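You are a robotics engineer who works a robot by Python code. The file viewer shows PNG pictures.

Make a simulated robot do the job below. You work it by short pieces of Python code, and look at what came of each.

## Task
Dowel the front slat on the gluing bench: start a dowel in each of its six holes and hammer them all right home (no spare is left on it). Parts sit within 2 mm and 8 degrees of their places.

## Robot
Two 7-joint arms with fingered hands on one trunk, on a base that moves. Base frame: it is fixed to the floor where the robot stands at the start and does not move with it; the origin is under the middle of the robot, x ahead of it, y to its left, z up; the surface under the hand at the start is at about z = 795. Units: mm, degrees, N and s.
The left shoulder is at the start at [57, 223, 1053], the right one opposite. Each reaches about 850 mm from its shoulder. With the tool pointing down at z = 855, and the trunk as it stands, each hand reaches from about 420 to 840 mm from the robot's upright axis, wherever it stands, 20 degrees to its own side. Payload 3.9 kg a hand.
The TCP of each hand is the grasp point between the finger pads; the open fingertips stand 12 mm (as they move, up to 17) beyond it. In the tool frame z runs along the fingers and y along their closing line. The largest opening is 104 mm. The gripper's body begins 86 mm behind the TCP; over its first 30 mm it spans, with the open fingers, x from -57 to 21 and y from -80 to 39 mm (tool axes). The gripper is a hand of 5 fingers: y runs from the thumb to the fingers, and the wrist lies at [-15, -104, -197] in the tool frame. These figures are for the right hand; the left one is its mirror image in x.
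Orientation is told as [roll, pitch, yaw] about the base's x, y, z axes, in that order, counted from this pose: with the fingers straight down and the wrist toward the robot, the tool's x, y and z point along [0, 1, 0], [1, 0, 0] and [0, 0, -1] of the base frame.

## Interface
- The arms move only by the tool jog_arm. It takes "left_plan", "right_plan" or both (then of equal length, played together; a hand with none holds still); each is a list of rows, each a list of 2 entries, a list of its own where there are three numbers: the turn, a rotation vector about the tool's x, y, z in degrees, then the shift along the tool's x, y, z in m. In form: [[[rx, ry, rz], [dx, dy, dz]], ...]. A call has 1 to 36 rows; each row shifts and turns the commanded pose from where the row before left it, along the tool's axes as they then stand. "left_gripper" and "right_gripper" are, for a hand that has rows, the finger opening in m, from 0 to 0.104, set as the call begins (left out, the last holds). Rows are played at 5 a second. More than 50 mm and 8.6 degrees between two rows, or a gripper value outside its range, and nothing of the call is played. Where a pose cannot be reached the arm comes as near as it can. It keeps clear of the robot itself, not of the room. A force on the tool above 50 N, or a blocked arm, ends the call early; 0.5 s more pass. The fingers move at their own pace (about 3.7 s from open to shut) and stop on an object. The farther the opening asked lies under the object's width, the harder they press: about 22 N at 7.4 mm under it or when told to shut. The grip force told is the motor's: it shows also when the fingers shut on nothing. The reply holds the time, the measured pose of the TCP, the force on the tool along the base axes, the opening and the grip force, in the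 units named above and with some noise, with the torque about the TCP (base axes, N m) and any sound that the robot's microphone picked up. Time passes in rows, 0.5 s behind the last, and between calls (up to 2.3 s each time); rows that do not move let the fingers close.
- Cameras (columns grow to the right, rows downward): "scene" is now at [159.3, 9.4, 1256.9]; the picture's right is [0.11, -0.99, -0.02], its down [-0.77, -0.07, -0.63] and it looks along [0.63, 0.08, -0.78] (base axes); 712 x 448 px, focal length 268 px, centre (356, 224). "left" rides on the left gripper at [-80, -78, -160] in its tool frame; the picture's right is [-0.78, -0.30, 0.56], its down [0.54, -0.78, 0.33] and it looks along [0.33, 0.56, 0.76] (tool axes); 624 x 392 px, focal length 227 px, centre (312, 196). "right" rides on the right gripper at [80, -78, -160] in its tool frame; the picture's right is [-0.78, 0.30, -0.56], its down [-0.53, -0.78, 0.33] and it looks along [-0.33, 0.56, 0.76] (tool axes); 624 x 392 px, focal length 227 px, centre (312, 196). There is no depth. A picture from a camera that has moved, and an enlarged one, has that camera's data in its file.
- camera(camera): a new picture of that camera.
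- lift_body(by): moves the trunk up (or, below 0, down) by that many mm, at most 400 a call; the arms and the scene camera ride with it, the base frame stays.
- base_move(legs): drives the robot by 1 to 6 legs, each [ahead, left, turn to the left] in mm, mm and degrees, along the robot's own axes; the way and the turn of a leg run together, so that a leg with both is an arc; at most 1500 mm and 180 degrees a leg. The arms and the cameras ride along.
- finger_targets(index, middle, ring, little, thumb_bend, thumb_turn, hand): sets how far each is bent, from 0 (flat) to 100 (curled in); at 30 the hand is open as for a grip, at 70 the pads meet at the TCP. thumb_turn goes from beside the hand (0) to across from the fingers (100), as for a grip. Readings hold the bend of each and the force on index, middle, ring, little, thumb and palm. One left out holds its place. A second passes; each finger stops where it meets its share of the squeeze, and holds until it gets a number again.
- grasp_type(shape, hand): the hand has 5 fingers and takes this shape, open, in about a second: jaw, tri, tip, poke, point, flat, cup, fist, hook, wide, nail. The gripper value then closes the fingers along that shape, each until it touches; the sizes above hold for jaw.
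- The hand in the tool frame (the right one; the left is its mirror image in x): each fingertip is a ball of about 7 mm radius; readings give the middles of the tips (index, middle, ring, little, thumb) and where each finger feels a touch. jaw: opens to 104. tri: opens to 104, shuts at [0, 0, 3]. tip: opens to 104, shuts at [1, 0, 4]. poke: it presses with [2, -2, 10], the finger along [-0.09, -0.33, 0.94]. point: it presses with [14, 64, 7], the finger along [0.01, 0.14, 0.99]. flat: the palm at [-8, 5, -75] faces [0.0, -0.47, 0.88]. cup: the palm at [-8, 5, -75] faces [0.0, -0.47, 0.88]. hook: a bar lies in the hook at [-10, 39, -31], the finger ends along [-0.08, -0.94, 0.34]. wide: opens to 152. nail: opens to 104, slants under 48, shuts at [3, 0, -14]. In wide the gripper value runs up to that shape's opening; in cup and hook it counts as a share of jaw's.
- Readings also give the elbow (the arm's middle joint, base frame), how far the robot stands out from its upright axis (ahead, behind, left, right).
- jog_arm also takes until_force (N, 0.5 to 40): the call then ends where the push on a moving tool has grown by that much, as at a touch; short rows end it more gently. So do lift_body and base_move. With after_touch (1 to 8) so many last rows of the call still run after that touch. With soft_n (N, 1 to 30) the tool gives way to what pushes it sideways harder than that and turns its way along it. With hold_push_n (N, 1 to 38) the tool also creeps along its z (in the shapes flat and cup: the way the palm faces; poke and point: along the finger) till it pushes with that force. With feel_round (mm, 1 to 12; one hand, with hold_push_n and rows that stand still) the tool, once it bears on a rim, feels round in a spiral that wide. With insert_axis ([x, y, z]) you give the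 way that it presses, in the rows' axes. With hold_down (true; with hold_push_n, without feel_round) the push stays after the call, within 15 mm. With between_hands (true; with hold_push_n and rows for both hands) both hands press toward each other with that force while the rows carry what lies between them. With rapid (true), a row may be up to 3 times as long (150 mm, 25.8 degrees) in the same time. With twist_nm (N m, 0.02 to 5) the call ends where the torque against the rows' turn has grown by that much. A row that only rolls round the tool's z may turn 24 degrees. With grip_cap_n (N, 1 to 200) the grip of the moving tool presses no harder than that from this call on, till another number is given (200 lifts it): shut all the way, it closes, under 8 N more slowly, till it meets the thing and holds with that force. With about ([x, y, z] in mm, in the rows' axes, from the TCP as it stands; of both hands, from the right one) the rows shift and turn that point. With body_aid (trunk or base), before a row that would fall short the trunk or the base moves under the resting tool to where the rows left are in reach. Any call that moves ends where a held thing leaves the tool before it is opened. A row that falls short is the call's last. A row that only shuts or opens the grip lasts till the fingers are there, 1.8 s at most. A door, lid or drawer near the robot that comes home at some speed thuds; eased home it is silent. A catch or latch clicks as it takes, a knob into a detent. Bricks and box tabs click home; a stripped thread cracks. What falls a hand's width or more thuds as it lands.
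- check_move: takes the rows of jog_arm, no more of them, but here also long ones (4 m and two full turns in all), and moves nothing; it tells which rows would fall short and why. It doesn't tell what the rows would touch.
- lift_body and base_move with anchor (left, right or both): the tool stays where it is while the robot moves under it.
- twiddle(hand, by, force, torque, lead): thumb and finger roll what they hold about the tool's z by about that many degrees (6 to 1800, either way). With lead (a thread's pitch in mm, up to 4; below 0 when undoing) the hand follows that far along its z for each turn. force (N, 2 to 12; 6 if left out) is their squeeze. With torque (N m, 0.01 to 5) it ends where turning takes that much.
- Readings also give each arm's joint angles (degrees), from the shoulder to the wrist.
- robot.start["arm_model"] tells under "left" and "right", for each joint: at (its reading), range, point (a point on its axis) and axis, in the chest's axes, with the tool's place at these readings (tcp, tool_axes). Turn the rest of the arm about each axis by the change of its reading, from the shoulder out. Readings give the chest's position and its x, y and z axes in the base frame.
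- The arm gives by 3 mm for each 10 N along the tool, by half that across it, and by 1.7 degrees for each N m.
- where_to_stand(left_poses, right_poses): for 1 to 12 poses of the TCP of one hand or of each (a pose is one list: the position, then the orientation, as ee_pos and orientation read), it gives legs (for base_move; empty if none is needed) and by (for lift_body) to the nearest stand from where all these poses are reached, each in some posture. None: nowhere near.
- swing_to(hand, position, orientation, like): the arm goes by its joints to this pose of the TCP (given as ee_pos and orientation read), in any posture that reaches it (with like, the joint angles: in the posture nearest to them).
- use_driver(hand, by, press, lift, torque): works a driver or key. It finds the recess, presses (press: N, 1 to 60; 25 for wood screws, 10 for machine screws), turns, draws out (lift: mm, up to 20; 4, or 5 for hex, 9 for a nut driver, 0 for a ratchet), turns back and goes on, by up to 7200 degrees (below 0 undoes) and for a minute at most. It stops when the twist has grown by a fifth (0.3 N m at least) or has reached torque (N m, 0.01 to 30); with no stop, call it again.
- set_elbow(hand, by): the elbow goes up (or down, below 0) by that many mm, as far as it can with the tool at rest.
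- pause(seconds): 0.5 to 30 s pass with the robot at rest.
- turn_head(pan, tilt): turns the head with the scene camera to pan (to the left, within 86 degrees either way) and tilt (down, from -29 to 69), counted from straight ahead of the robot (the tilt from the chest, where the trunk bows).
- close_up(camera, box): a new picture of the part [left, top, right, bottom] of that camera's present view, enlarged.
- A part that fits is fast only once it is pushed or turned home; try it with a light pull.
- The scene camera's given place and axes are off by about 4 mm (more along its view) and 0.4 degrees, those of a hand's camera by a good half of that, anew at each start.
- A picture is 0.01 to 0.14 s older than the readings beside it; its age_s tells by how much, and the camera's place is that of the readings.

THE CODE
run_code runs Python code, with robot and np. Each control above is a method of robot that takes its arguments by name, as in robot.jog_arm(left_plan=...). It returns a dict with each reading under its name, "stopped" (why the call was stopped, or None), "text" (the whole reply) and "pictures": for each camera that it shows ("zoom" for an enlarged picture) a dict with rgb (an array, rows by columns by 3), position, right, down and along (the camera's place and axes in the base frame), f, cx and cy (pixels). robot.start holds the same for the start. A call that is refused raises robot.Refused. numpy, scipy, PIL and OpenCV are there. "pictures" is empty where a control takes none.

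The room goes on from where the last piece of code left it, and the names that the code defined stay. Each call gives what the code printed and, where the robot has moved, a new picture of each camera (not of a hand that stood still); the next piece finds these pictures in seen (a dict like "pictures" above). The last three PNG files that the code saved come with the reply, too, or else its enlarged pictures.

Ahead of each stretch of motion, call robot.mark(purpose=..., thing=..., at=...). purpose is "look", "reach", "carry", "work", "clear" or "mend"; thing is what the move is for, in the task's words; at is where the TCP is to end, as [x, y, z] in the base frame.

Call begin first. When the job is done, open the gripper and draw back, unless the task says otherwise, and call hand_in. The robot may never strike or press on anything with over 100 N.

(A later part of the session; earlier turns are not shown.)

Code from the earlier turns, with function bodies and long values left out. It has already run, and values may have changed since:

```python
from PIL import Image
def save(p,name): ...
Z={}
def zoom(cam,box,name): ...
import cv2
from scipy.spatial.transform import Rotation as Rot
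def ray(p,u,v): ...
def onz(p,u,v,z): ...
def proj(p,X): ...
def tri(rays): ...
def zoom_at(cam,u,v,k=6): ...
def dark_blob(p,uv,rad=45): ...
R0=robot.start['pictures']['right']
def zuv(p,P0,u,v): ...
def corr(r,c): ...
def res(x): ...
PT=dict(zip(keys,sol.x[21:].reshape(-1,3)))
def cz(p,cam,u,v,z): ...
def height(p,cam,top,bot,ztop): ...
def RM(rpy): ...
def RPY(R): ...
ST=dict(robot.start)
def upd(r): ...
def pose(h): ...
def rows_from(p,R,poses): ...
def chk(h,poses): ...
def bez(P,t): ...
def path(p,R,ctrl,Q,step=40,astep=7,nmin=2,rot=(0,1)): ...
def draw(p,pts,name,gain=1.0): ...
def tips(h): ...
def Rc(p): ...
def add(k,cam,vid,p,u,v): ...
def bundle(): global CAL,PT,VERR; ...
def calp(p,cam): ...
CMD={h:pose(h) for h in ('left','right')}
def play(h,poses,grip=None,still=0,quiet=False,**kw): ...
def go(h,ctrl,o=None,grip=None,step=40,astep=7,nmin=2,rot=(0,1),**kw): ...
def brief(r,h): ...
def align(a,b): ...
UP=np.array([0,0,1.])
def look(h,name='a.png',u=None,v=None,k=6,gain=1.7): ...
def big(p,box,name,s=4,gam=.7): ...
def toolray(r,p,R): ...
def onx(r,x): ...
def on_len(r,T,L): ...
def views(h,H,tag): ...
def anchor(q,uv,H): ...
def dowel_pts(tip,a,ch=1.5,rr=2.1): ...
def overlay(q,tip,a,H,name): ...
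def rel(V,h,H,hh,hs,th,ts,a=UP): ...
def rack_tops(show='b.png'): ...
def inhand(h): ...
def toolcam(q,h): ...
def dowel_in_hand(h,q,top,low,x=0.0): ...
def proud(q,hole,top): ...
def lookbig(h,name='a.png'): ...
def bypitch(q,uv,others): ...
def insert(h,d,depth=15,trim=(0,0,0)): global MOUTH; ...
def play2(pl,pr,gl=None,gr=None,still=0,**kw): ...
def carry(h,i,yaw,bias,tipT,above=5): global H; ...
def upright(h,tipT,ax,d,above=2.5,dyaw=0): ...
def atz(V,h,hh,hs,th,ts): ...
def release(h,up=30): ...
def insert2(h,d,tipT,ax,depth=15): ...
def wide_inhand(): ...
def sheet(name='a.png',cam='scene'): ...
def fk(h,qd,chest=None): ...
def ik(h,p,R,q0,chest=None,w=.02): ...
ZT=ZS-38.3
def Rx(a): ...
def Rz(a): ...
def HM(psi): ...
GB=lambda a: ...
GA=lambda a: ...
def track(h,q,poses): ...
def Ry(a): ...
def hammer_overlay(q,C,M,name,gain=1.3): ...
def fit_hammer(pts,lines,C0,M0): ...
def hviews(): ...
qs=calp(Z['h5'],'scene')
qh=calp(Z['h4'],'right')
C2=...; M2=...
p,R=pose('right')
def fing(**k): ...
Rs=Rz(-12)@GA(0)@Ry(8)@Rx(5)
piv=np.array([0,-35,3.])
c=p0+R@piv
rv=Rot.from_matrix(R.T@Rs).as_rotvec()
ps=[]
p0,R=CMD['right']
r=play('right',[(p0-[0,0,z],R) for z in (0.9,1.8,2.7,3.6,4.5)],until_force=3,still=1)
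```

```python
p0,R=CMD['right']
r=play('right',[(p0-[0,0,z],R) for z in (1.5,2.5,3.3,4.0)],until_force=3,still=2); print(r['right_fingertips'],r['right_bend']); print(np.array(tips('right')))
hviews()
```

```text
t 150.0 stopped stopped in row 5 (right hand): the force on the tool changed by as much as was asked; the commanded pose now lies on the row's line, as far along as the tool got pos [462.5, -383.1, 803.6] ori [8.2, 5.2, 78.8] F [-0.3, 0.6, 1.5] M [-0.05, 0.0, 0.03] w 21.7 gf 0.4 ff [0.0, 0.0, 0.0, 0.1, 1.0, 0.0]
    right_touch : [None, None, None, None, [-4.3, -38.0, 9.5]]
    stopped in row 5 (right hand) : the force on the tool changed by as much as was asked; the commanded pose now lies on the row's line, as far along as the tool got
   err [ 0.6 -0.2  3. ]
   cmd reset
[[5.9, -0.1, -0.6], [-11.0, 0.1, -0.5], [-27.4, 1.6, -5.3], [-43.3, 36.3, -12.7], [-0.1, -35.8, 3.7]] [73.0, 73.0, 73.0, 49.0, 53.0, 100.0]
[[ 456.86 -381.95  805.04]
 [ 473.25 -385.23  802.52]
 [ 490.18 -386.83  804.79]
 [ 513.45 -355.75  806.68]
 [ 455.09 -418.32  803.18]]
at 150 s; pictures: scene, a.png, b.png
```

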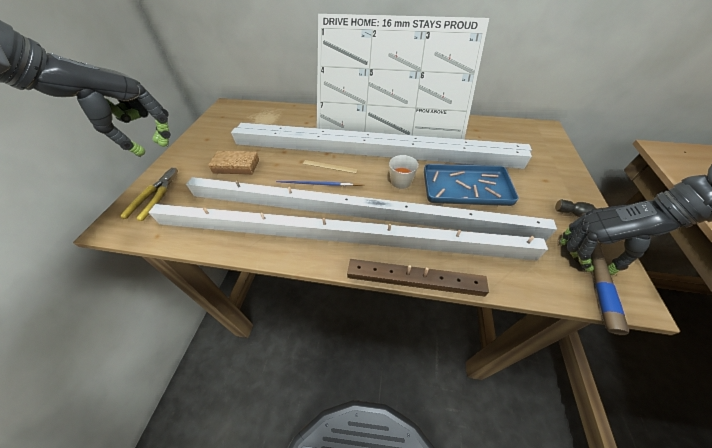

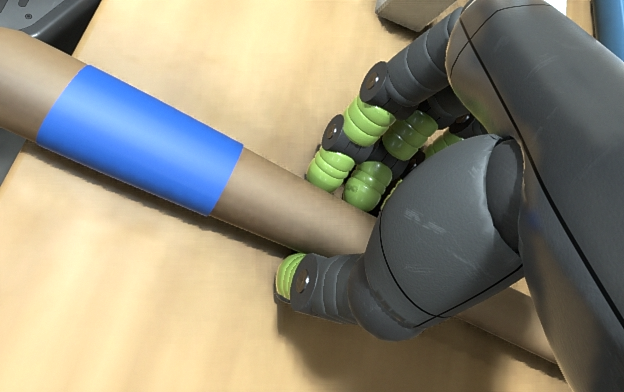

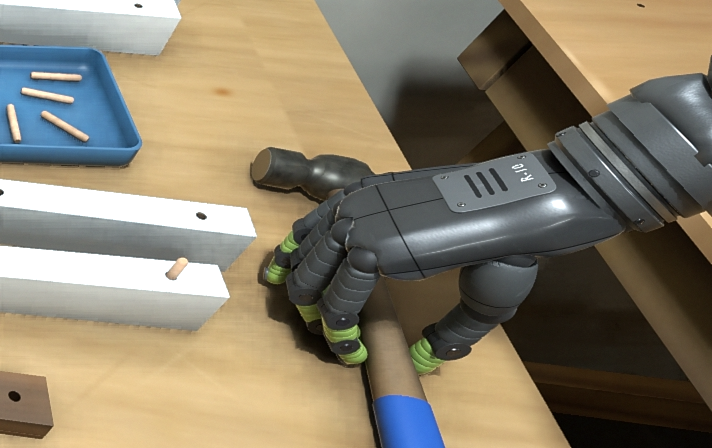

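```python
r=fing(index=77,middle=77,ring=77,thumb_bend=54)
hviews()
```

```text
t 151.1 stopped None pos [462.5, -382.0, 803.6] ori [8.2, 5.3, 79.0] F [1.1, 2.1, 1.0] M [-0.13, 0.08, 0.16] w 17.2 gf 17.4 ff [6.1, 5.1, 6.0, 0.0, 17.2, 0.0]
    right_mean force : [0.53, 0.26, 1.06]
    right_touch : [[4.7, -11.6, -5.8], [-9.9, -11.5, -9.6], [-27.6, -14.5, -10.1], None, [1.4, -34.0, -2.9]]
[[5.2, -6.1, -5.6], [-9.5, -7.3, -9.6], [-25.3, -9.1, -14.6], [-42.0, 37.5, -12.3], [0.5, -36.4, 4.3]] [76.0, 77.0, 78.0, 49.0, 54.0, 99.0]
at 151 s; pictures: scene, right, a.png, b.png
```

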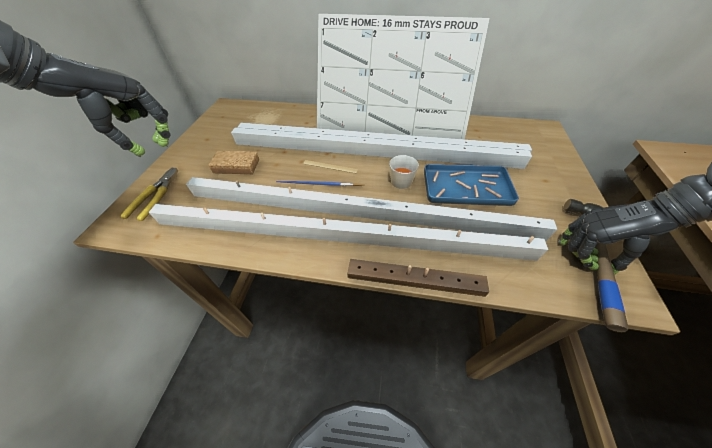

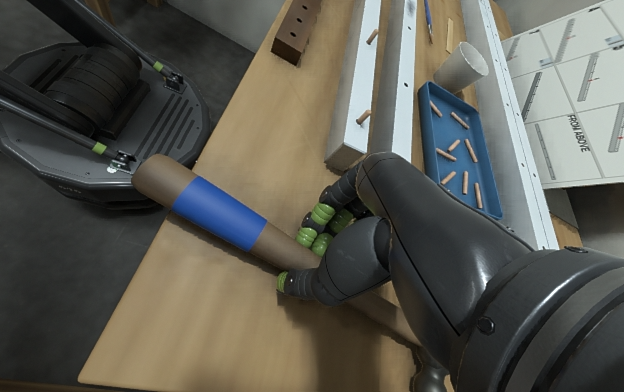

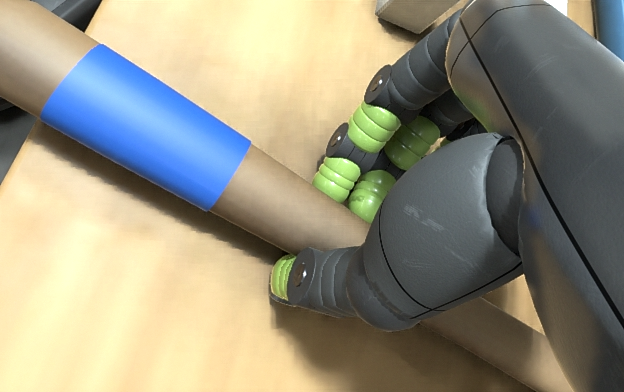

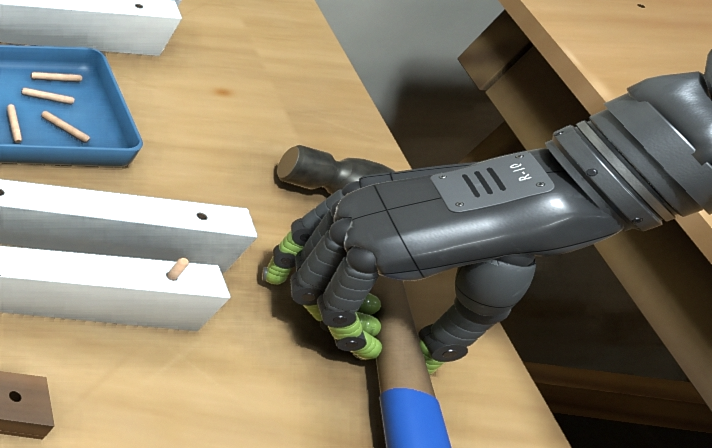

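```python
def pivot_move(Q,piv,shift,n=4,**kw):
    p0,R=CMD['right']; piv=np.array(piv,float); c=p0+R@piv
    ps=[(q-M@piv,M) for q,M in path(c,R,[c+np.array(shift)+1e-3],Q,step=15,astep=5,nmin=n)]
    t=chk('right',[(q-p0+pose('right')[0],M) for q,M in ps]); assert t.startswith('every'),t
    r=play('right',ps,**kw); print(r['right_fingertips'],r['right_bend']); return r
r=pivot_move(Rz(-14)@GA(0)@Ry(17)@Rx(3),[0,-22,-7],[0,0,8],grip_cap_n=4,still=2)
hviews()
```

```text
t 153.0 stopped None pos [463.4, -382.2, 811.4] ori [16.8, 2.7, 76.9] F [-0.4, 1.1, 1.0] M [-0.07, 0.02, 0.0] w 18.1 gf 0.4 ff [0.0, 0.0, 1.3, 0.1, 1.1, 0.0]
    right_mean force : [-0.26, 0.28, -0.1]
    right_touch : [None, None, [-27.4, -11.7, -7.1], None, [-2.6, -28.9, 5.7]]
   err [ 1.14  0.43 -1.31]
[[5.2, -4.7, -6.6], [-10.5, -3.0, -9.0], [-25.5, -7.1, -13.8], [-42.0, 37.5, -12.3], [-2.3, -35.8, 4.3]] [76.0, 76.0, 77.0, 49.0, 52.0, 100.0]
at 153 s; pictures: scene, right, a.png, b.png
```

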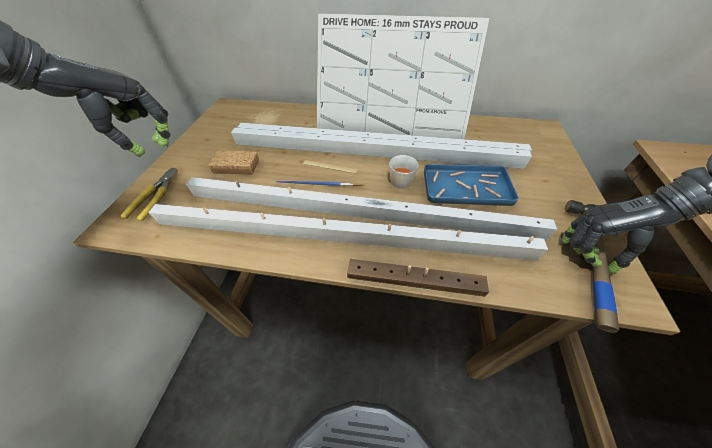

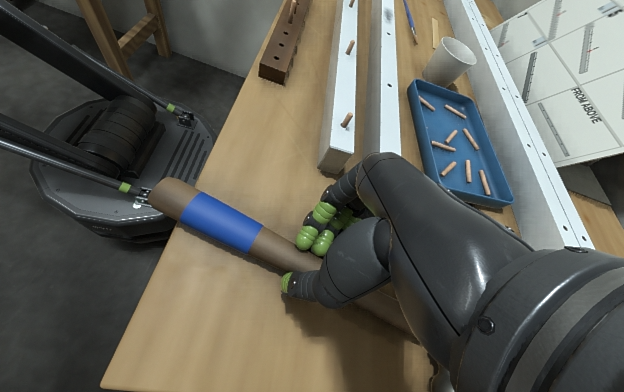

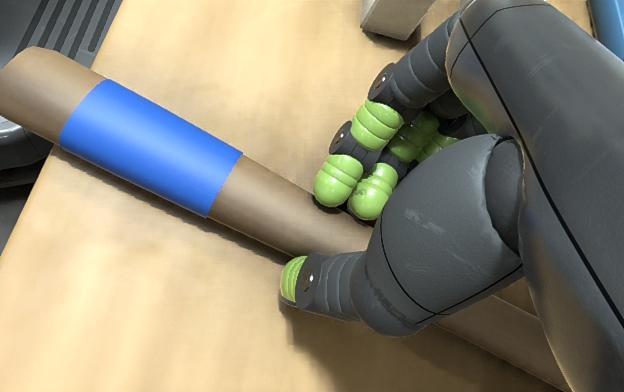

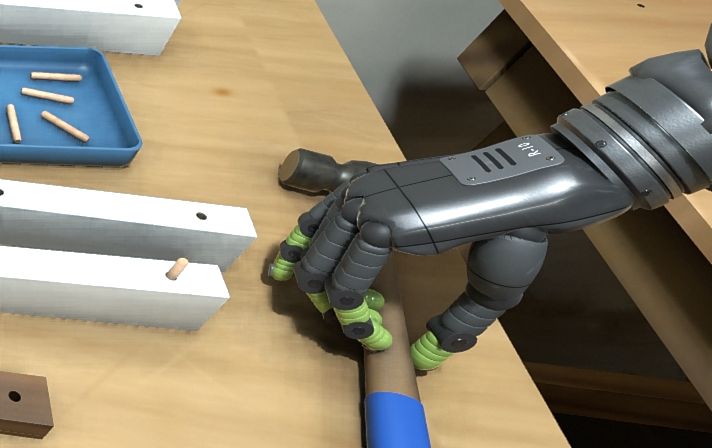

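```python
qt=toolcam(Z['h4'],'right')
for n,uv in (('DIP',(338,137)),('PIP',(381,80))): print(n,onx(ray(qt,*uv),14))
qh=calp(Z['h4'],'right'); qs=calp(Z['h5'],'scene')
print('edge',onz(qh,57,147,ZT),onz(qh,0,263,ZT))
qf=calp(seen['right'],'right'); print(onz(qf,101,387,ZT),onz(qf,232,70,ZT))
C2,M2=fit_hammer([(ray(qs,291,164),(0,50,0)),(ray(qh,222,177),(-187,0,5))],[ray(qh,228,184),ray(qh,82,113),ray(qh,490,345),ray(qs,392,375),ray(qs,396,430)],C2,M2)
z=zoom_at('scene',130,118,k=6); draw(z,[],'a.png',1.8); Z['lf']=calp(z,'scene'); draw(Z['lf'],tips('left'),'a.png',1.8)
z=zoom_at('scene',570,335,k=3); draw(z,[],'b.png',1.8)
```

```text
DIP [ 14.     7.24 -16.04]
PIP [ 14.    25.81 -33.17]
edge [ 360.61 -384.56  797.5 ] [ 357.71 -424.89  797.5 ]
[ 354.59 -486.23  797.5 ] [ 352.12 -191.48  797.5 ]
C [ 597.07 -450.23  802.07] heading -18.8 incline 1.0 face dir [0.32 0.94 0.1 ] rms 1.57
at 153 s; pictures: a.png, b.png
```

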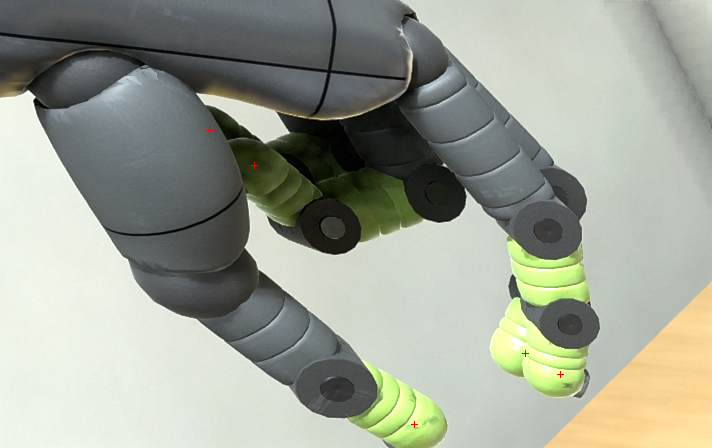

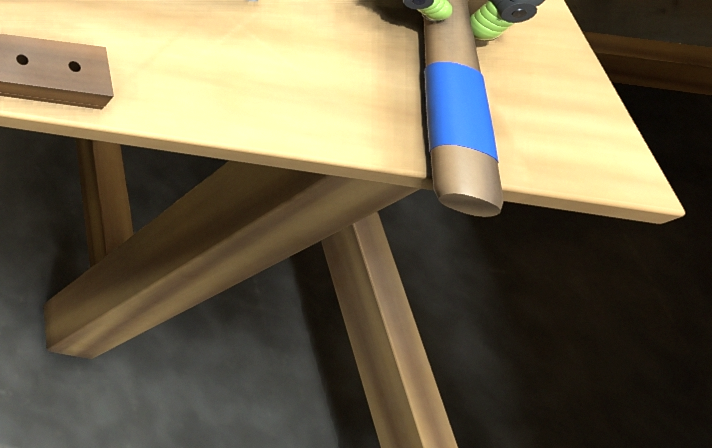

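```python
p,R=pose('left'); q=anchor(Z['lf'],(553,366),tips('left')[0])
for n,uv,x in (('idx MCP',(418,45),-14),('idx PIP',(549,231),-16),('idx DIP',(571,324),-16),('idx tip',(553,366),-8.5),('ring PIP',(437,194),16),('ring DIP',(332,227),17),('ring tip',(254,166),25),('th IP',(338,389),-9),('th MCP',(195,275),0),('th CMC',(90,95),0)):
    print(n,onx(toolray(ray(q,*uv),p,R),x))
print(ST['left_bend'],ST['left_fingertips'])
qz=calp(z,'scene')
for uv in ((685,211),(430,178),(0,123),(566,0)): print(onz(qz,*uv,ZT-0.7))
print('butt',onz(qz,470,205,ZT+10.5),'tape',onz(qz,455,72,ZT+11),'face',onz(qs,291,164,ZT+12.5))
```

```text
idx MCP [-14.    30.97 -79.04]
idx PIP [-16.    33.34 -30.63]
idx DIP [-16.    25.32  -7.2 ]
idx tip [-8.5  17.25  4.4 ]
ring PIP [ 16.    22.95 -35.78]
ring DIP [ 17.    -2.49 -38.  ]
ring tip [ 25.    -7.14 -53.94]
th IP [ -9.   -28.89 -14.66]
th MCP [  0.   -36.35 -47.1 ]
th CMC [  0.   -29.63 -87.38]
[62.0, 62.0, 95.0, 96.0, 63.0, 100.0] [[-8.7, 17.2, 4.3], [8.7, 17.0, 3.9], [25.9, -7.0, -56.5], [37.4, -8.4, -62.8], [0.3, -18.4, 3.2]]
[ 353.53 -483.3   796.8 ]
[ 358.06 -356.04  796.8 ]
[ 365.97 -122.43  796.8 ]
[ 487.51 -491.86  796.8 ]
butt [ 340.23 -361.52  808.  ] tape [ 420.3  -388.39  808.5 ] face [ 612.98 -399.1   810.  ]
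at 153 s; pictures: none, as the robot has not moved
```

```python
# hammer frame columns: u (to head), f (to face), n=u x f ; tool: x~u, z~f, y=z x x = -n
def GU(beta=9): return np.array([[1,0,0],[0,0,-1],[0,1,0.]]).T@Ry(beta)
G=GU(); print('u in tool',G.T@[1,0,0],'f in tool',G.T@[0,1,0],np.linalg.det(G))
GC=np.array([-18,9.5,-57.]); SC=122
def tool_for(C,M): R=M@G; return C-M[:,0]*SC-R@GC,R
def flatM(hd): u=Rz(hd)@[1,0,0]; f=np.cross(UP,u); return np.array([u,f,np.cross(u,f)]).T
qn=np.array(ST['right_joint angles']); print(qn)
for hd in (-20,-10,0):
    C=np.array([430,-410,ZT+13]); pt,Rt=tool_for(C,flatM(hd))
    for q0 in ([60,70,-50,120,-60,60,-80],[60,70,-50,120,-60,60,100],[60,70,-50,120,100,-60,100],[30,50,-50,120,-130,40,0]):
        q,e=ik('right',pt,Rt,np.array(q0,float),w=.004); P=fk('right',q)[2]; print(hd,pt.round(0),q.round(0),round(e,1),'wrist',P[5].round(0),'elbow',P[3].round(0))
for psi in (20,45,60,130):
    q=np.array([80,60,-60,110,-110,80,-100.])
    for i in (5,4,3,2,1,0):
        pt,Rt=tool_for(PT[('h',i)]+[0,0,66],HM(psi)); q,e=ik('right',pt,Rt,q,w=.004); P=fk('right',q)[2]; q2,e2=ik('right',pt+[0,0,70],Rt,q,w=.004)
        print(psi,i,pt.round(0),q.round(0),round(e,1),round(e2,1),'wrist',P[5].round(0))
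```

```text
u in tool [0.99 0.   0.16] f in tool [-0.16  0.    0.99] 1.0000000000000002
[ 85.2  65.5 -78.3  73.8 -57.6  88.3 115.5]
-20 [ 359. -327.  820.] [  58.  105.  -84.  119.  -25.   36. -100.] 0.0 wrist [ 250. -492.  924.] elbow [   7. -545. 1098.]
-20 [ 359. -327.  820.] [ 75. 105. -97. 119. -33.  38. -93.] 0.0 wrist [ 250. -492.  924.] elbow [  -5. -545. 1079.]
-20 [ 359. -327.  820.] [  93.  106. -111.  119.  139.  -41.   94.] 0.0 wrist [ 250. -492.  924.] elbow [ -19. -543. 1055.]
-20 [ 359. -327.  820.] [-22.  46.  38. 119. -77.  78. -61.] 0.0 wrist [ 250. -492.  924.] elbow [ -45. -469.  861.]
-10 [ 345. -341.  820.] [  56.  103.  -81.  112.  -26.   49. -105.] 0.0 wrist [ 267. -522.  924.] elbow [  17. -547. 1094.]
-10 [ 345. -341.  820.] [  70.  103.  -92.  112.  -30.   50. -102.] 0.0 wrist [ 267. -522.  924.] elbow [   8. -547. 1079.]
-10 [ 345. -341.  820.] [  92.  104. -109.  112.  143.  -54.   84.] 0.0 wrist [ 267. -522.  924.] elbow [  -6. -546. 1054.]
-10 [ 345. -341.  820.] [-23.  53.  37. 112. -69.  82. -73.] 0.0 wrist [ 267. -522.  924.] elbow [ -32. -493.  887.]
0 [ 335. -357.  820.] [  54.  100.  -76.  104.  -28.   61. -110.] 0.0 wrist [ 289. -549.  924.] elbow [  32. -549. 1084.]
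0 [ 335. -357.  820.] [  65.  100.  -85.  104.  -30.   62. -108.] 0.0 wrist [ 289. -549.  924.] elbow [  26. -550. 1075.]
0 [ 335. -357.  820.] [  87.  100. -104.  104.  145.  -65.   76.] 0.0 wrist [ 289. -549.  924.] elbow [  17. -550. 1057.]
0 [ 335. -357.  820.] [-24.  61.  33. 104. -61.  86. -84.] 0.0 wrist [ 289. -549.  924.] elbow [ -12. -516.  920.]
20 5 [ 387. -289.  849.] [ 125.   57. -122.  140. -114.  102.  -27.] 0.0 0.0 wrist [ 308. -207. 1041.]
20 4 [ 389. -160.  849.] [ 129.   23. -122.  132.  -95.   94.   -5.] 0.0 0.0 wrist [ 311.  -78. 1041.]
20 3 [392. -30. 849.] [ 129.   -1. -117.  114.  -82.   92.   -2.] 0.0 0.0 wrist [ 313.   53. 1041.]
20 2 [394.  99. 849.] [ 121.  -19. -109.   88.  -81.  101.   -7.] 0.0 0.0 wrist [ 315.  182. 1041.]
20 1 [396. 226. 849.] [ 100.  -20.  -90.   80. -107.  112.  -13.] 73.5 72.8 wrist [ 323.  208. 1055.]
20 0 [398. 350. 849.] [ 100.  -20.  -90.   78. -108.   96.  -15.] 161.8 161.3 wrist [ 332.  209. 1058.]
45 5 [ 406. -326.  849.] [  95.   79.  -89.  140. -130.   92.  -71.] 0.0 0.0 wrist [ 300. -285. 1041.]
45 4 [ 408. -197.  849.] [ 121.   45. -116.  140. -119.   95.  -38.] 0.0 0.0 wrist [ 302. -156. 1041.]
45 3 [410. -67. 849.] [ 126.   14. -117.  127. -104.   89.  -21.] 0.0 0.0 wrist [ 304.  -25. 1041.]
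45 2 [413.  62. 849.] [ 124.   -8. -111.  106.  -96.   91.  -22.] 0.0 0.0 wrist [ 306.  104. 1041.]
45 1 [415. 189. 849.] [  99.  -20.  -91.   82. -119.  112.  -36.] 17.4 16.6 wrist [ 311.  207. 1044.]
45 0 [417. 313. 849.] [  98.  -20.  -90.   80. -122.   97.  -38.] 105.3 104.8 wrist [ 324.  208. 1046.]
60 5 [ 424. -344.  849.] [  76.   85.  -69.  135. -129.   77.  -93.] 0.0 0.0 wrist [ 311. -331. 1041.]
60 4 [ 426. -215.  849.] [ 107.   59. -102.  139. -129.   90.  -65.] 0.0 0.0 wrist [ 313. -202. 1041.]
60 3 [429. -84. 849.] [ 120.   26. -113.  130. -117.   88.  -41.] 0.0 0.0 wrist [ 315.  -71. 1041.]
60 2 [431.  45. 849.] [ 122.    1. -111.  112. -107.   86.  -35.] 0.0 0.0 wrist [ 318.   58. 1041.]
60 1 [433. 172. 849.] [ 112.  -18. -103.   86. -109.   94.  -43.] 0.0 0.0 wrist [ 320.  185. 1041.]
60 0 [435. 296. 849.] [  97.  -20.  -90.   79. -128.   94.  -53.] 71.5 71.2 wrist [ 331.  209. 1041.]
130 5 [ 534. -345.  849.] [ 129.   69. -129.  107.  -90.   39. -169.] 72.4 75.2 wrist [ 434. -377. 1040.]
130 4 [ 536. -216.  849.] [ 100.   60.  -93.  104.  -90.   50. -169.] 22.1 21.1 wrist [ 468. -299. 1043.]
130 3 [538. -85. 849.] [ 102.   43.  -95.  100.  -94.   48. -157.] 0.0 0.0 wrist [ 488. -187. 1041.]
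130 2 [541.  44. 849.] [ 104.   23.  -99.   92. -100.   47. -141.] 0.0 0.0 wrist [ 490.  -58. 1041.]
130 1 [543. 171. 849.] [ 103.    2.  -98.   75. -101.   49. -137.] 0.0 0.0 wrist [ 492.   68. 1041.]
130 0 [545. 295. 849.] [  97.  -20.  -90.   48. -105.   51. -144.] 10.8 11.8 wrist [ 488.  180. 1038.]
at 153 s; pictures: none, as the robot has not moved
```

```python
robot.mark(purpose='mend',thing='hammer',at=[285,-392,813])
Rp=Rz(-18)@GA(0)@Ry(4); pp=np.array([458.6,-400,811.0])
r=go('right',[(CMD['right'][0]+pp)/2+[0,0,3],pp],Rp,grip=40,nmin=5,grip_cap_n=12)
r=play('right',[],grip=14,still=4); print(r['right_fingertips'])
hviews()
```

```text
t 154.5 stopped None pos [459.6, -400.2, 810.4] ori [4.1, 0.0, 71.8] F [-1.4, -0.4, 0.3] M [0.02, 0.01, 0.0] w 39.3 gf 0.1 ff [0.0, 0.0, 0.1, 0.1, 0.1, 0.0]
   err [ 1.  -0.2 -0.6]
t 156.2 stopped None pos [458.9, -400.0, 810.7] ori [4.1, 0.1, 71.9] F [2.2, 0.9, 2.3] M [-0.02, 0.01, 0.05] w 19.8 gf 11.6 ff [5.9, 2.0, 1.7, 0.0, 9.2, 0.0]
    right_mean force : [0.13, 0.14, 0.76]
    right_touch : [[5.7, 12.7, 5.2], [-10.7, 10.7, 2.9], [-28.3, 10.2, 2.0], None, [0.3, -11.1, 4.6]]
   err [ 0.3  0.  -0.3]
[[5.6, 15.7, 4.1], [-11.1, 16.9, 2.8], [-27.9, 16.3, -0.2], [-42.4, 14.0, -12.4], [0.0, -15.5, 1.5]]
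at 156 s; pictures: scene, right, a.png, b.png
```

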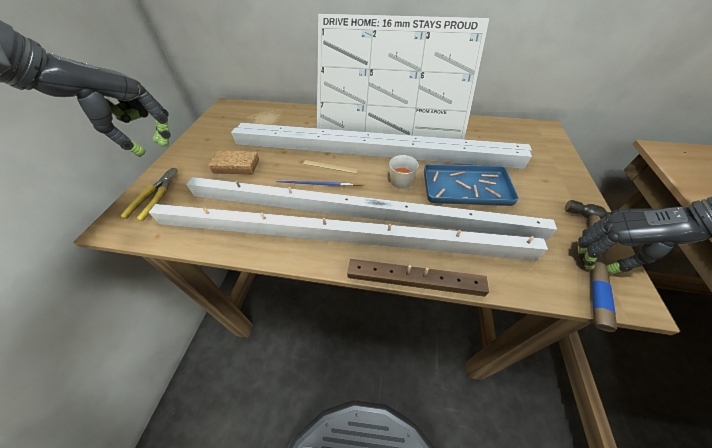

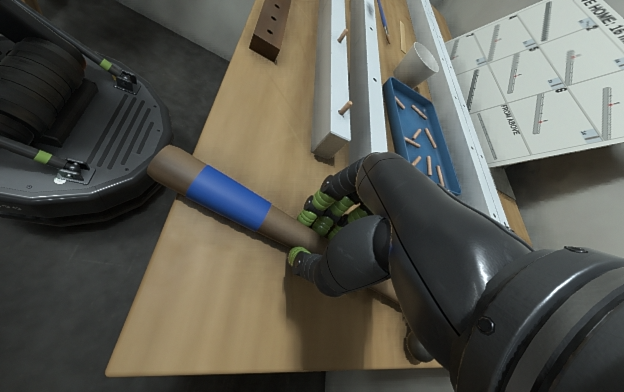

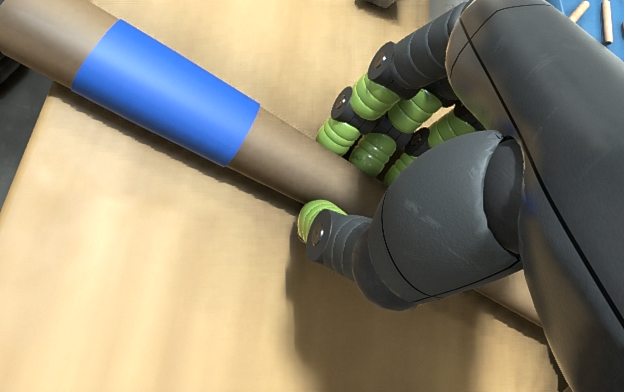

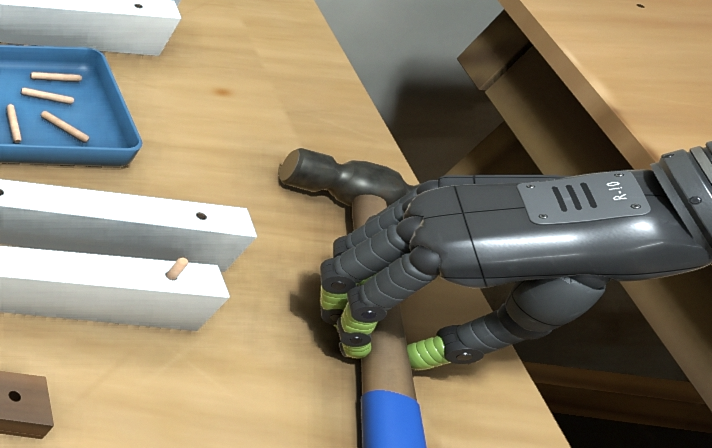

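```python
p0,R=CMD['right']; Rd=Rz(-3)@GA(0)@Ry(-0.5)
ps=path(p0,R,[p0+[-20,-1,4],[300,-414,817],[292,-415,812],[288,-415,804]],Rd,step=24,astep=4)
t=chk('right',[(q-p0+pose('right')[0],M) for q,M in ps]); assert t.startswith('every'),t
r=play('right',ps,still=2); print(r['right_fingertips'],r['right_joint angles'])
Z['h4']=zoom_at('right',330,290,k=2.2); draw(Z['h4'],[],'a.png',1.4)
Z['h5']=zoom_at('scene',615,325,k=3); draw(Z['h5'],[],'b.png',1.4)
```

```text
t 159.1 stopped None pos [286.0, -413.6, 802.4] ori [-0.6, 0.0, 87.0] F [0.3, 0.4, 3.3] M [-0.03, -0.04, 0.04] w 12.0 gf 1.1 ff [0.2, 1.3, 0.0, 0.1, 1.9, 0.0]
    right_mean force : [0.83, 0.2, 2.98]
    right_touch : [None, [-11.6, 8.1, 6.7], None, None, [-0.8, -8.2, 7.6]]
   err [-2.   1.4 -1.6]
[[6.3, 9.6, 3.4], [-10.6, 12.4, 3.3], [-27.2, 13.9, -0.4], [-43.0, 9.6, -11.5], [0.1, -10.6, 2.6]] [77.1, 104.0, -82.4, 112.7, -51.9, 70.3, 89.9]
at 159 s; pictures: scene, right, a.png, b.png
```

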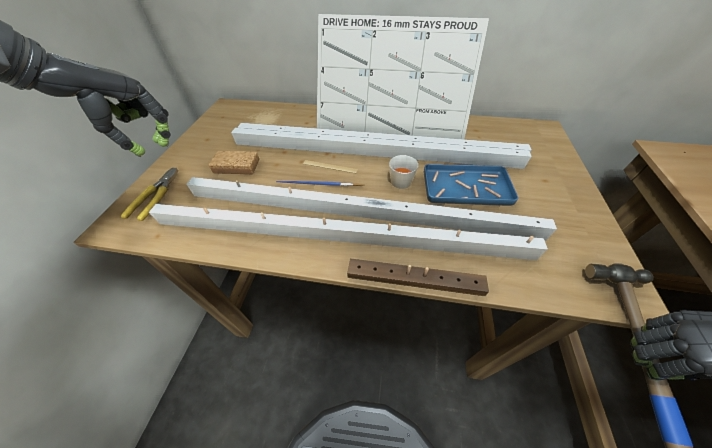

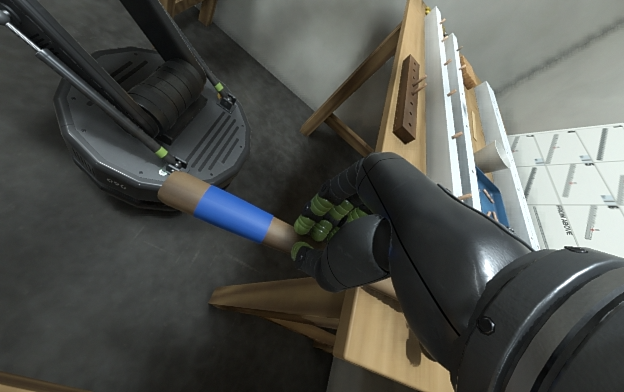

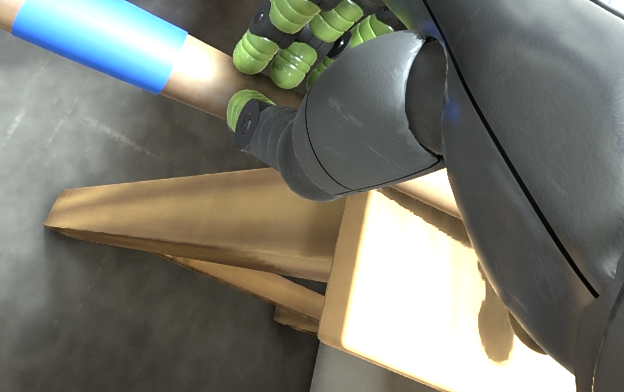

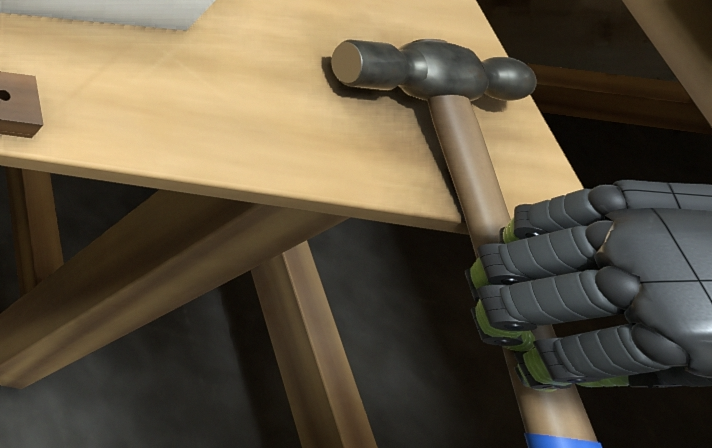

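```python
p0,R=CMD['right']
robot.mark(purpose='clear',thing='hammer',at=[288,-430,900])
r=play('right',[(p0+[0,0,z],R) for z in (1.5,4,7,10)])
p0,R=CMD['right']
r=go('right',[p0+[0,0,50],p0+[0,-25,85]],grip=62,step=28,nmin=6,grip_cap_n=200); print(r['right_joint angles'])
Z['h4']=zoom_at('right',270,250,k=2.2); draw(Z['h4'],[],'a.png',1.3)
Z['h5']=zoom_at('scene',625,345,k=2.2); draw(Z['h5'],[],'b.png',1.4)
```

```text
t 160.5 stopped stopped in row 4 (right hand): the held thing left the tool; the commanded pose is now the measured one pos [287.2, -415.4, 813.3] ori [-0.6, 0.0, 86.9] F [-0.6, -0.1, 0.6] M [0.02, 0.03, -0.03] w 15.8 gf 0.2 ff [0.0, 0.1, 0.0, 0.0, 0.0, 0.0]
    stopped in row 4 (right hand) : the held thing left the tool; the commanded pose is now the measured one
   err [-0.8 -0.4 -0.7]
   cmd reset
t 162.2 stopped None pos [289.3, -439.1, 898.4] ori [-0.6, 0.0, 86.9] F [0.9, 0.3, 0.9] M [-0.01, 0.02, 0.01] w 60.3 gf 0.0 ff [0.0, 0.0, 0.1, 0.0, 0.0, 0.1]
   err [2.1 1.3 0.1]
[80.5, 105.5, -67.9, 108.1, -47.4, 87.1, 96.3]
at 162 s; pictures: scene, right, a.png, b.png
```

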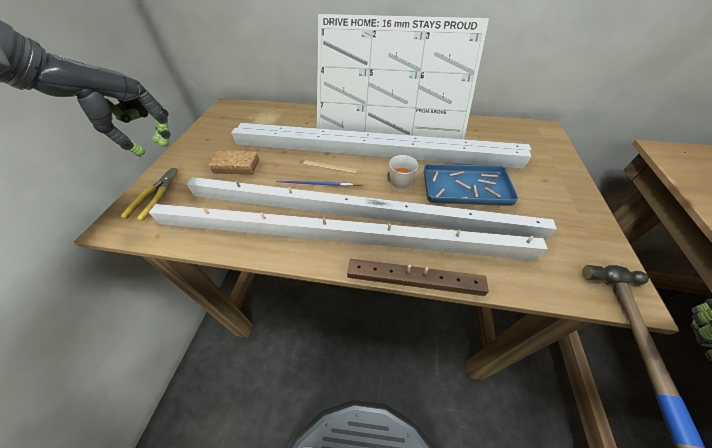

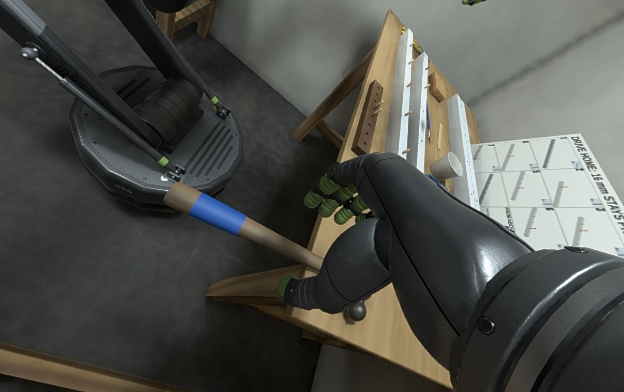

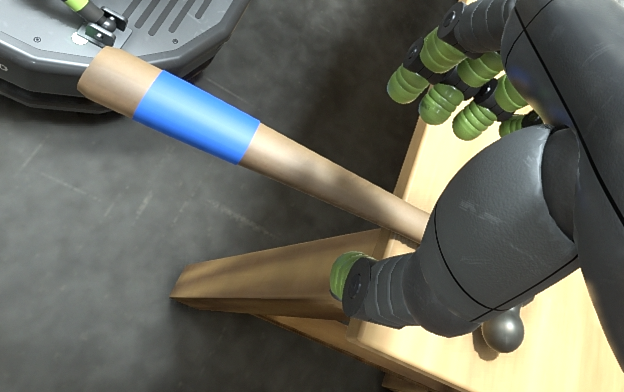

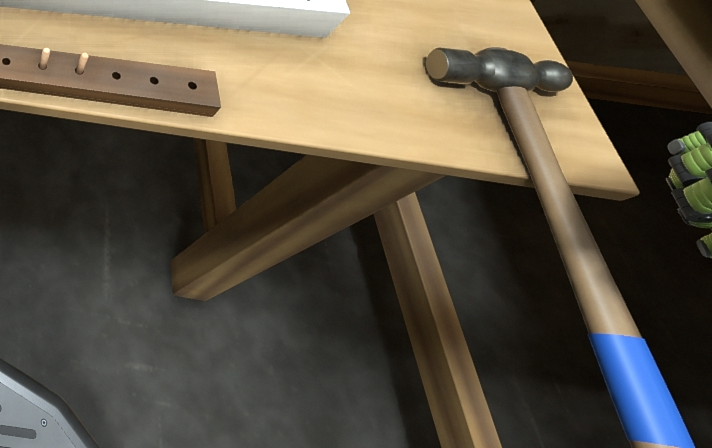

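```python
qh=calp(Z['h4'],'right'); qs=calp(Z['h5'],'scene'); qf=calp(seen['right'],'right'); qS=calp(seen['scene'],'scene')
C3,M3=fit_hammer([(ray(qs,436,65),(0,50,0)),(ray(qs,553,76),(0,-37,0)),(ray(qh,502,330),(0,-37,0))],[ray(qs,514,98),ray(qs,554,185),ray(qs,616,345),ray(qs,660,445),ray(qh,420,226),ray(qh,250,144),ray(qh,148,95),ray(qh,95,68)],np.array([435,-420,810.]),flatM(-3))
def plane(q,a,b): o,d=ray(q,*a); _,e=ray(q,*b); n=np.cross(d,e); return n/np.linalg.norm(n),o
n,o=plane(qf,(0,366),(80,388))
for uv in ((635,141),(712,232)):
    a,d=ray(qS,*uv); print('other table edge',a+d*((o-a)@n)/(d@n))
print('edge',onz(qs,530,180,ZT),onz(qs,638,193,ZT))
SC=128; GC=np.array([-18,9.5,-58.])
pt,Rt=tool_for(C3,M3); print(pt,RPY(Rt))
pre=pt-M3[:,1]*95+[0,0,-10]
QPRE,e=ik('right',pre,Rt,np.array([65,100,-85,104,-30,62,-108.]),w=.01); print(pre,QPRE,e,fk('right',QPRE)[2][5])
for t in ([6,38,4],[15,45,-30],[24,-10,-90],[9,-38,4],[80,-78,-160],[-43,38,-12]): print(t,(pt+Rt@np.array(t,float)).round(0))
q0=np.array(ST['right_joint angles'])
for f in np.linspace(0,1,9):
    p,R,P=fk('right',q0+(QPRE-q0)*f); print(f,p.round(0),'cam',(p+R@[80,-78,-160]).round(0),'tips',(p+R@[-20,45,10]).round(0),(p+R@[0,-45,10]).round(0))
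```

```text
C [ 439.39 -420.16  809.88] heading -1.4 incline -6.0 face dir [ 0.03  1.   -0.02] rms 0.47
other table edge [ 830.97 -623.35  840.07]
other table edge [ 523.39 -591.52  851.93]
edge [ 353.69 -407.74  797.5 ] [ 351.88 -480.51  797.5 ]
[ 339.28 -363.06  807.53] [ 85.96  83.89 -14.49]
[ 336.77 -458.    799.81] [  63.67   97.07  -88.78   82.19  -23.45   72.71 -126.38] 0.0025309719850871914 [ 275.48 -646.5   903.55]
[6, 38, 4] [ 350. -361.  770.]
[15, 45, -30] [ 353. -396.  765.]
[24, -10, -90] [ 345. -456.  821.]
[9, -38, 4] [ 345. -360.  846.]
[80, -78, -160] [ 380. -533.  895.]
[-43, 38, -12] [ 299. -368.  765.]
0.0 [ 287. -438.  899.] cam [ 201. -512. 1058.] tips [ 310. -394.  890.] [ 285. -483.  889.]
0.125 [ 308. -443.  881.] cam [ 214. -552. 1013.] tips [ 318. -393.  878.] [ 323. -485.  871.]
0.25 [ 329. -444.  866.] cam [ 239. -585.  967.] tips [ 324. -394.  866.] [ 357. -480.  860.]
0.375 [ 346. -444.  855.] cam [ 272. -610.  927.] tips [ 329. -397.  852.] [ 383. -471.  857.]
0.5 [ 358. -444.  846.] cam [ 309. -625.  896.] tips [ 332. -402.  837.] [ 399. -461.  860.]
0.625 [ 364. -444.  838.] cam [ 342. -634.  879.] tips [ 333. -409.  819.] [ 400. -453.  864.]
0.75 [ 362. -447.  829.] cam [ 368. -636.  874.] tips [ 332. -419.  799.] [ 389. -447.  866.]
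0.875 [ 352. -451.  817.] cam [ 380. -634.  878.] tips [ 329. -431.  777.] [ 366. -445.  860.]
1.0 [ 337. -458.  800.] cam [ 378. -628.  887.] tips [ 324. -446.  753.] [ 334. -447.  844.]
at 162 s; pictures: none, as the robot has not moved
```

```python
Z['t1']=zoom_at('right',100,350,k=3); draw(Z['t1'],[],'a.png',1.3)
Z['t2']=zoom_at('scene',650,200,k=2.5); draw(Z['t2'],[],'b.png',1.3)
```

```text
at 162 s; pictures: a.png, b.png
```

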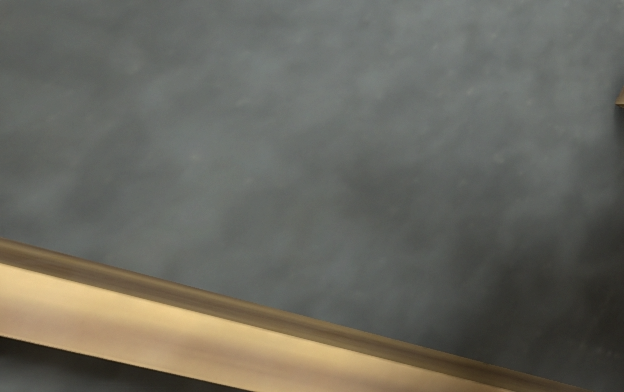

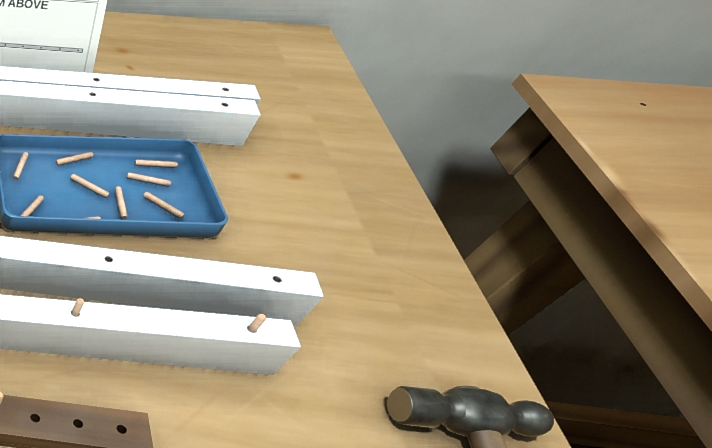

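```python
big(R0,(340,270,480,392),'a.png',s=6,gam=.6)
q2=calp(Z['t2'],'scene'); qR=calp(R0,'right')
im=np.array(Image.open('a.png'))
for z,col in ((720,(0,0,255)),(797,(255,0,0)),(860,(0,255,0))):
    A=onz(q2,520,74,z);B=onz(q2,712,298,z); print(z,A,B)
    uv=np.array([(proj(qR,A+(B-A)*t)-[340,270])*6 for t in np.linspace(0,1,10)]); cv2.polylines(im,[uv.astype(np.int32)],False,col,1)
Image.fromarray(im).save('a.png')
```

```text
720 [1032.86 -812.07  720.  ] [ 651.9  -795.62  720.  ]
797 [ 906.37 -692.8   797.  ] [ 580.37 -678.73  797.  ]
860 [ 802.87 -595.22  860.  ] [ 521.85 -583.08  860.  ]
at 162 s; pictures: a.png
```

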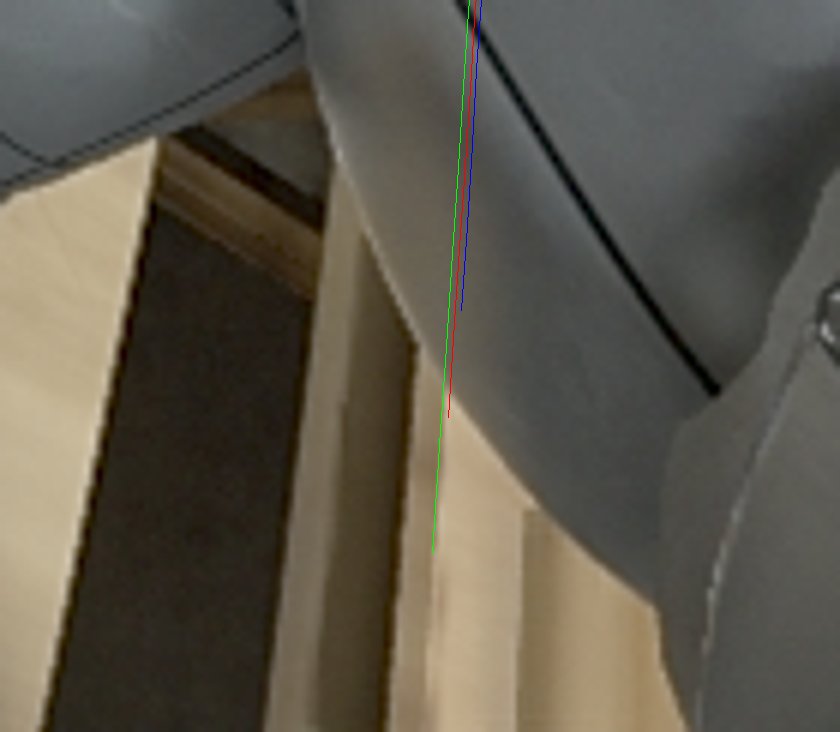

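```python
robot.mark(purpose='look',thing='hammer',at=[float(x) for x in pose('right')[0]])
r=upd(robot.turn_head(pan=-38,tilt=43)); print(r['head pan, tilt'],list(r['pictures']))
S=robot.camera(camera='scene')['pictures']['scene']; q=calp(S,'scene')
hammer_overlay(q,C3,M3,'a.png',1.0)
```

```text
[-38.0, 43.0] []
at 164 s; pictures: scene, a.png
```

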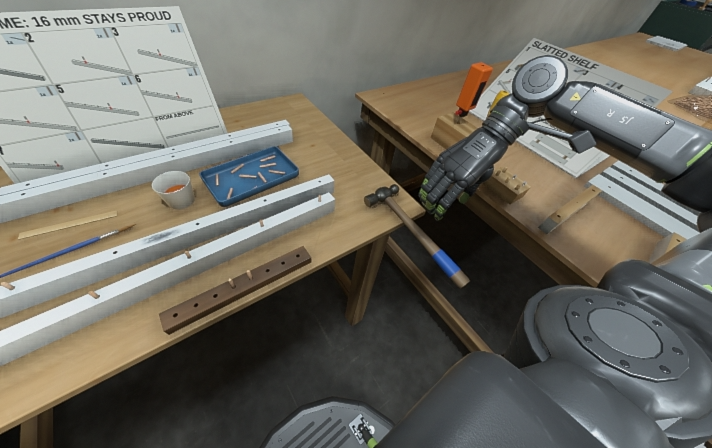

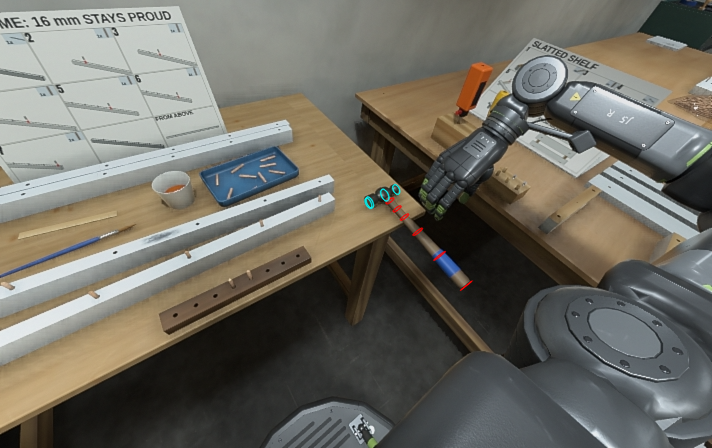

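```python
Z['t3']=zoom_at('scene',365,100,k=6); draw(Z['t3'],[],'a.png',1.3)
Z['t4']=zoom_at('scene',530,190,k=2.5); draw(Z['t4'],[],'b.png',1.3)
print(S['position'])
for uv in ((356,94),(480,197),(580,280),(545,232),(515,202),(440,142)): print(uv,onz(q,*uv,797).round(0),onz(q,*uv,850).round(0),proj(qf,onz(q,*uv,797)),proj(qf,onz(q,*uv,850)))
```

```text
[ 137.8  -51.8 1258.3]
(356, 94) [ 904. -693.  797.] [ 815. -618.  850.] [537.51 562.23] [546.21 514.55]
(480, 197) [ 308. -641.  797.] [ 289. -573.  850.] [176.24 530.4 ] [215.1  430.86]
(580, 280) [  37. -618.  797.] [  49. -552.  850.] [-617.39  461.28] [-445.46  264.54]
(545, 232) [ 147. -680.  797.] [ 146. -607.  850.] [-333.35  724.19] [-206.29  516.5 ]
(515, 202) [ 245. -709.  797.] [ 233. -632.  850.] [-47.54 772.57] [ 31.   599.86]
(440, 142) [ 532. -740.  797.] [ 486. -660.  850.] [373.22 700.9 ] [396.83 608.08]
at 164 s; pictures: a.png, b.png
```

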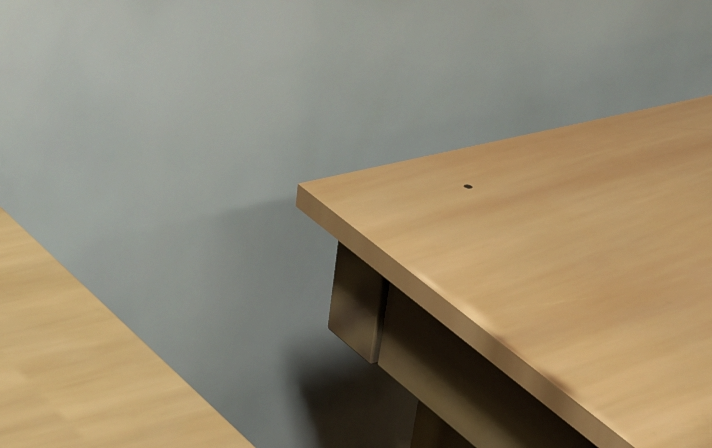

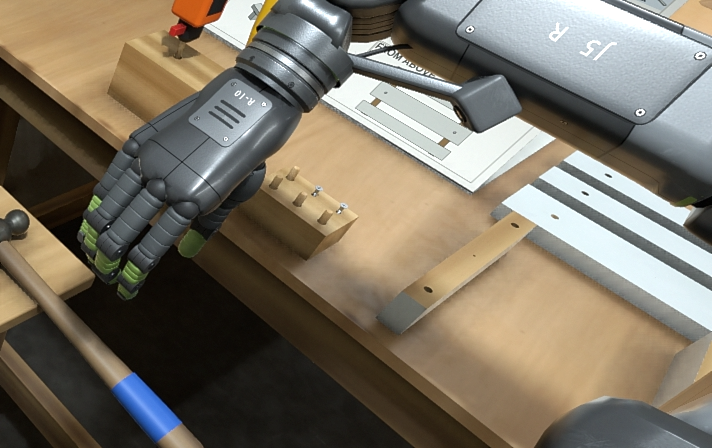

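```python
SC=136
hc=C3-M3[:,0]*SC
def upose(pitch,y,z):
    R=Rot.from_rotvec(-M3[:,0]*np.radians(pitch)).as_matrix()@M3@G
    loc=GC+np.array([0,y-9.5,0])+(G.T@[0,1,0])*(z+58)
    return hc-R@loc,R
pre,Rpre=upose(42,8,105); print(pre,Rpre[:,2])
QPRE,e=ik('right',pre,Rpre,np.array([75,100,-85,104,-35,80,-108.]),w=.01); print(QPRE,e,fk('right',QPRE)[2][5])
HP=np.array([[6,38,4],[-11,38,4],[-28,38,0],[-43,40,-12],[0,-38,3],[6,48,-30],[-43,48,-35],[0,-45,-20],[80,-78,-160.]])
q0=np.array(ST['right_joint angles']); worst=1e9
for f in np.linspace(0,1,13):
    p,R,P=fk('right',q0+(QPRE-q0)*f); W=p+HP@R.T; dh=np.linalg.norm(np.cross(W-C3,M3[:,0]),axis=1).min(); worst=min(worst,dh)
    print(round(f,2),p.round(0),'to handle',round(dh),'lowest',W[W[:,2].argmin()].round(0))
q=QPRE
for a in ((42,5,60),(35,3,20),(20,3,-20),(5,7,-48),(0,9.5,-58)):
    q,e=ik('right',*upose(*a),q); print(a,q.round(0),round(e,1),fk('right',q)[2][5].round(0))
```

```text
[ 320.77 -490.72  878.49] [ 0.24  0.71 -0.66]
[ 73.32 114.3  -68.96 111.08 -71.47  70.75 -87.05] 0.0021989405184209073 [ 252.14 -557.25 1080.77]
0.0 [ 287. -438.  899.] to handle 100 lowest [ 283. -400.  895.]
0.08 [ 297. -450.  892.] to handle 90 lowest [ 287. -413.  885.]
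0.17 [ 308. -460.  887.] to handle 82 lowest [ 292. -427.  876.]
0.25 [ 318. -469.  885.] to handle 77 lowest [ 298. -440.  869.]
0.33 [ 327. -475.  884.] to handle 76 lowest [ 304. -452.  863.]
0.42 [ 335. -480.  884.] to handle 76 lowest [ 310. -464.  859.]
0.5 [ 340. -483.  885.] to handle 77 lowest [ 316. -474.  856.]
0.58 [ 343. -484.  886.] to handle 79 lowest [ 322. -484.  854.]
0.67 [ 344. -485.  886.] to handle 80 lowest [ 326. -492.  853.]
0.75 [ 342. -485.  886.] to handle 84 lowest [ 329. -498.  852.]
0.83 [ 337. -486.  885.] to handle 90 lowest [ 317. -494.  851.]
0.92 [ 330. -487.  882.] to handle 98 lowest [ 316. -503.  848.]
1.0 [ 321. -491.  878.] to handle 107 lowest [ 296. -513.  845.]
(42, 5, 60) [ 72. 113. -73. 117. -76.  64. -81.] 0.0 [ 256. -527. 1048.]
(35, 3, 20) [ 71. 110. -79. 116. -71.  57. -84.] 0.0 [ 261. -526. 1007.]
(20, 3, -20) [ 73. 106. -88. 110. -54.  54. -98.] 0.0 [ 265. -541.  957.]
(5, 7, -48) [  74.  102.  -95.  105.  -36.   56. -112.] 0.0 [ 269. -551.  920.]
(0, 9.5, -58) [  74.  101.  -97.  104.  -30.   58. -115.] 0.0 [ 270. -551.  910.]
at 164 s; pictures: none, as the robot has not moved
```

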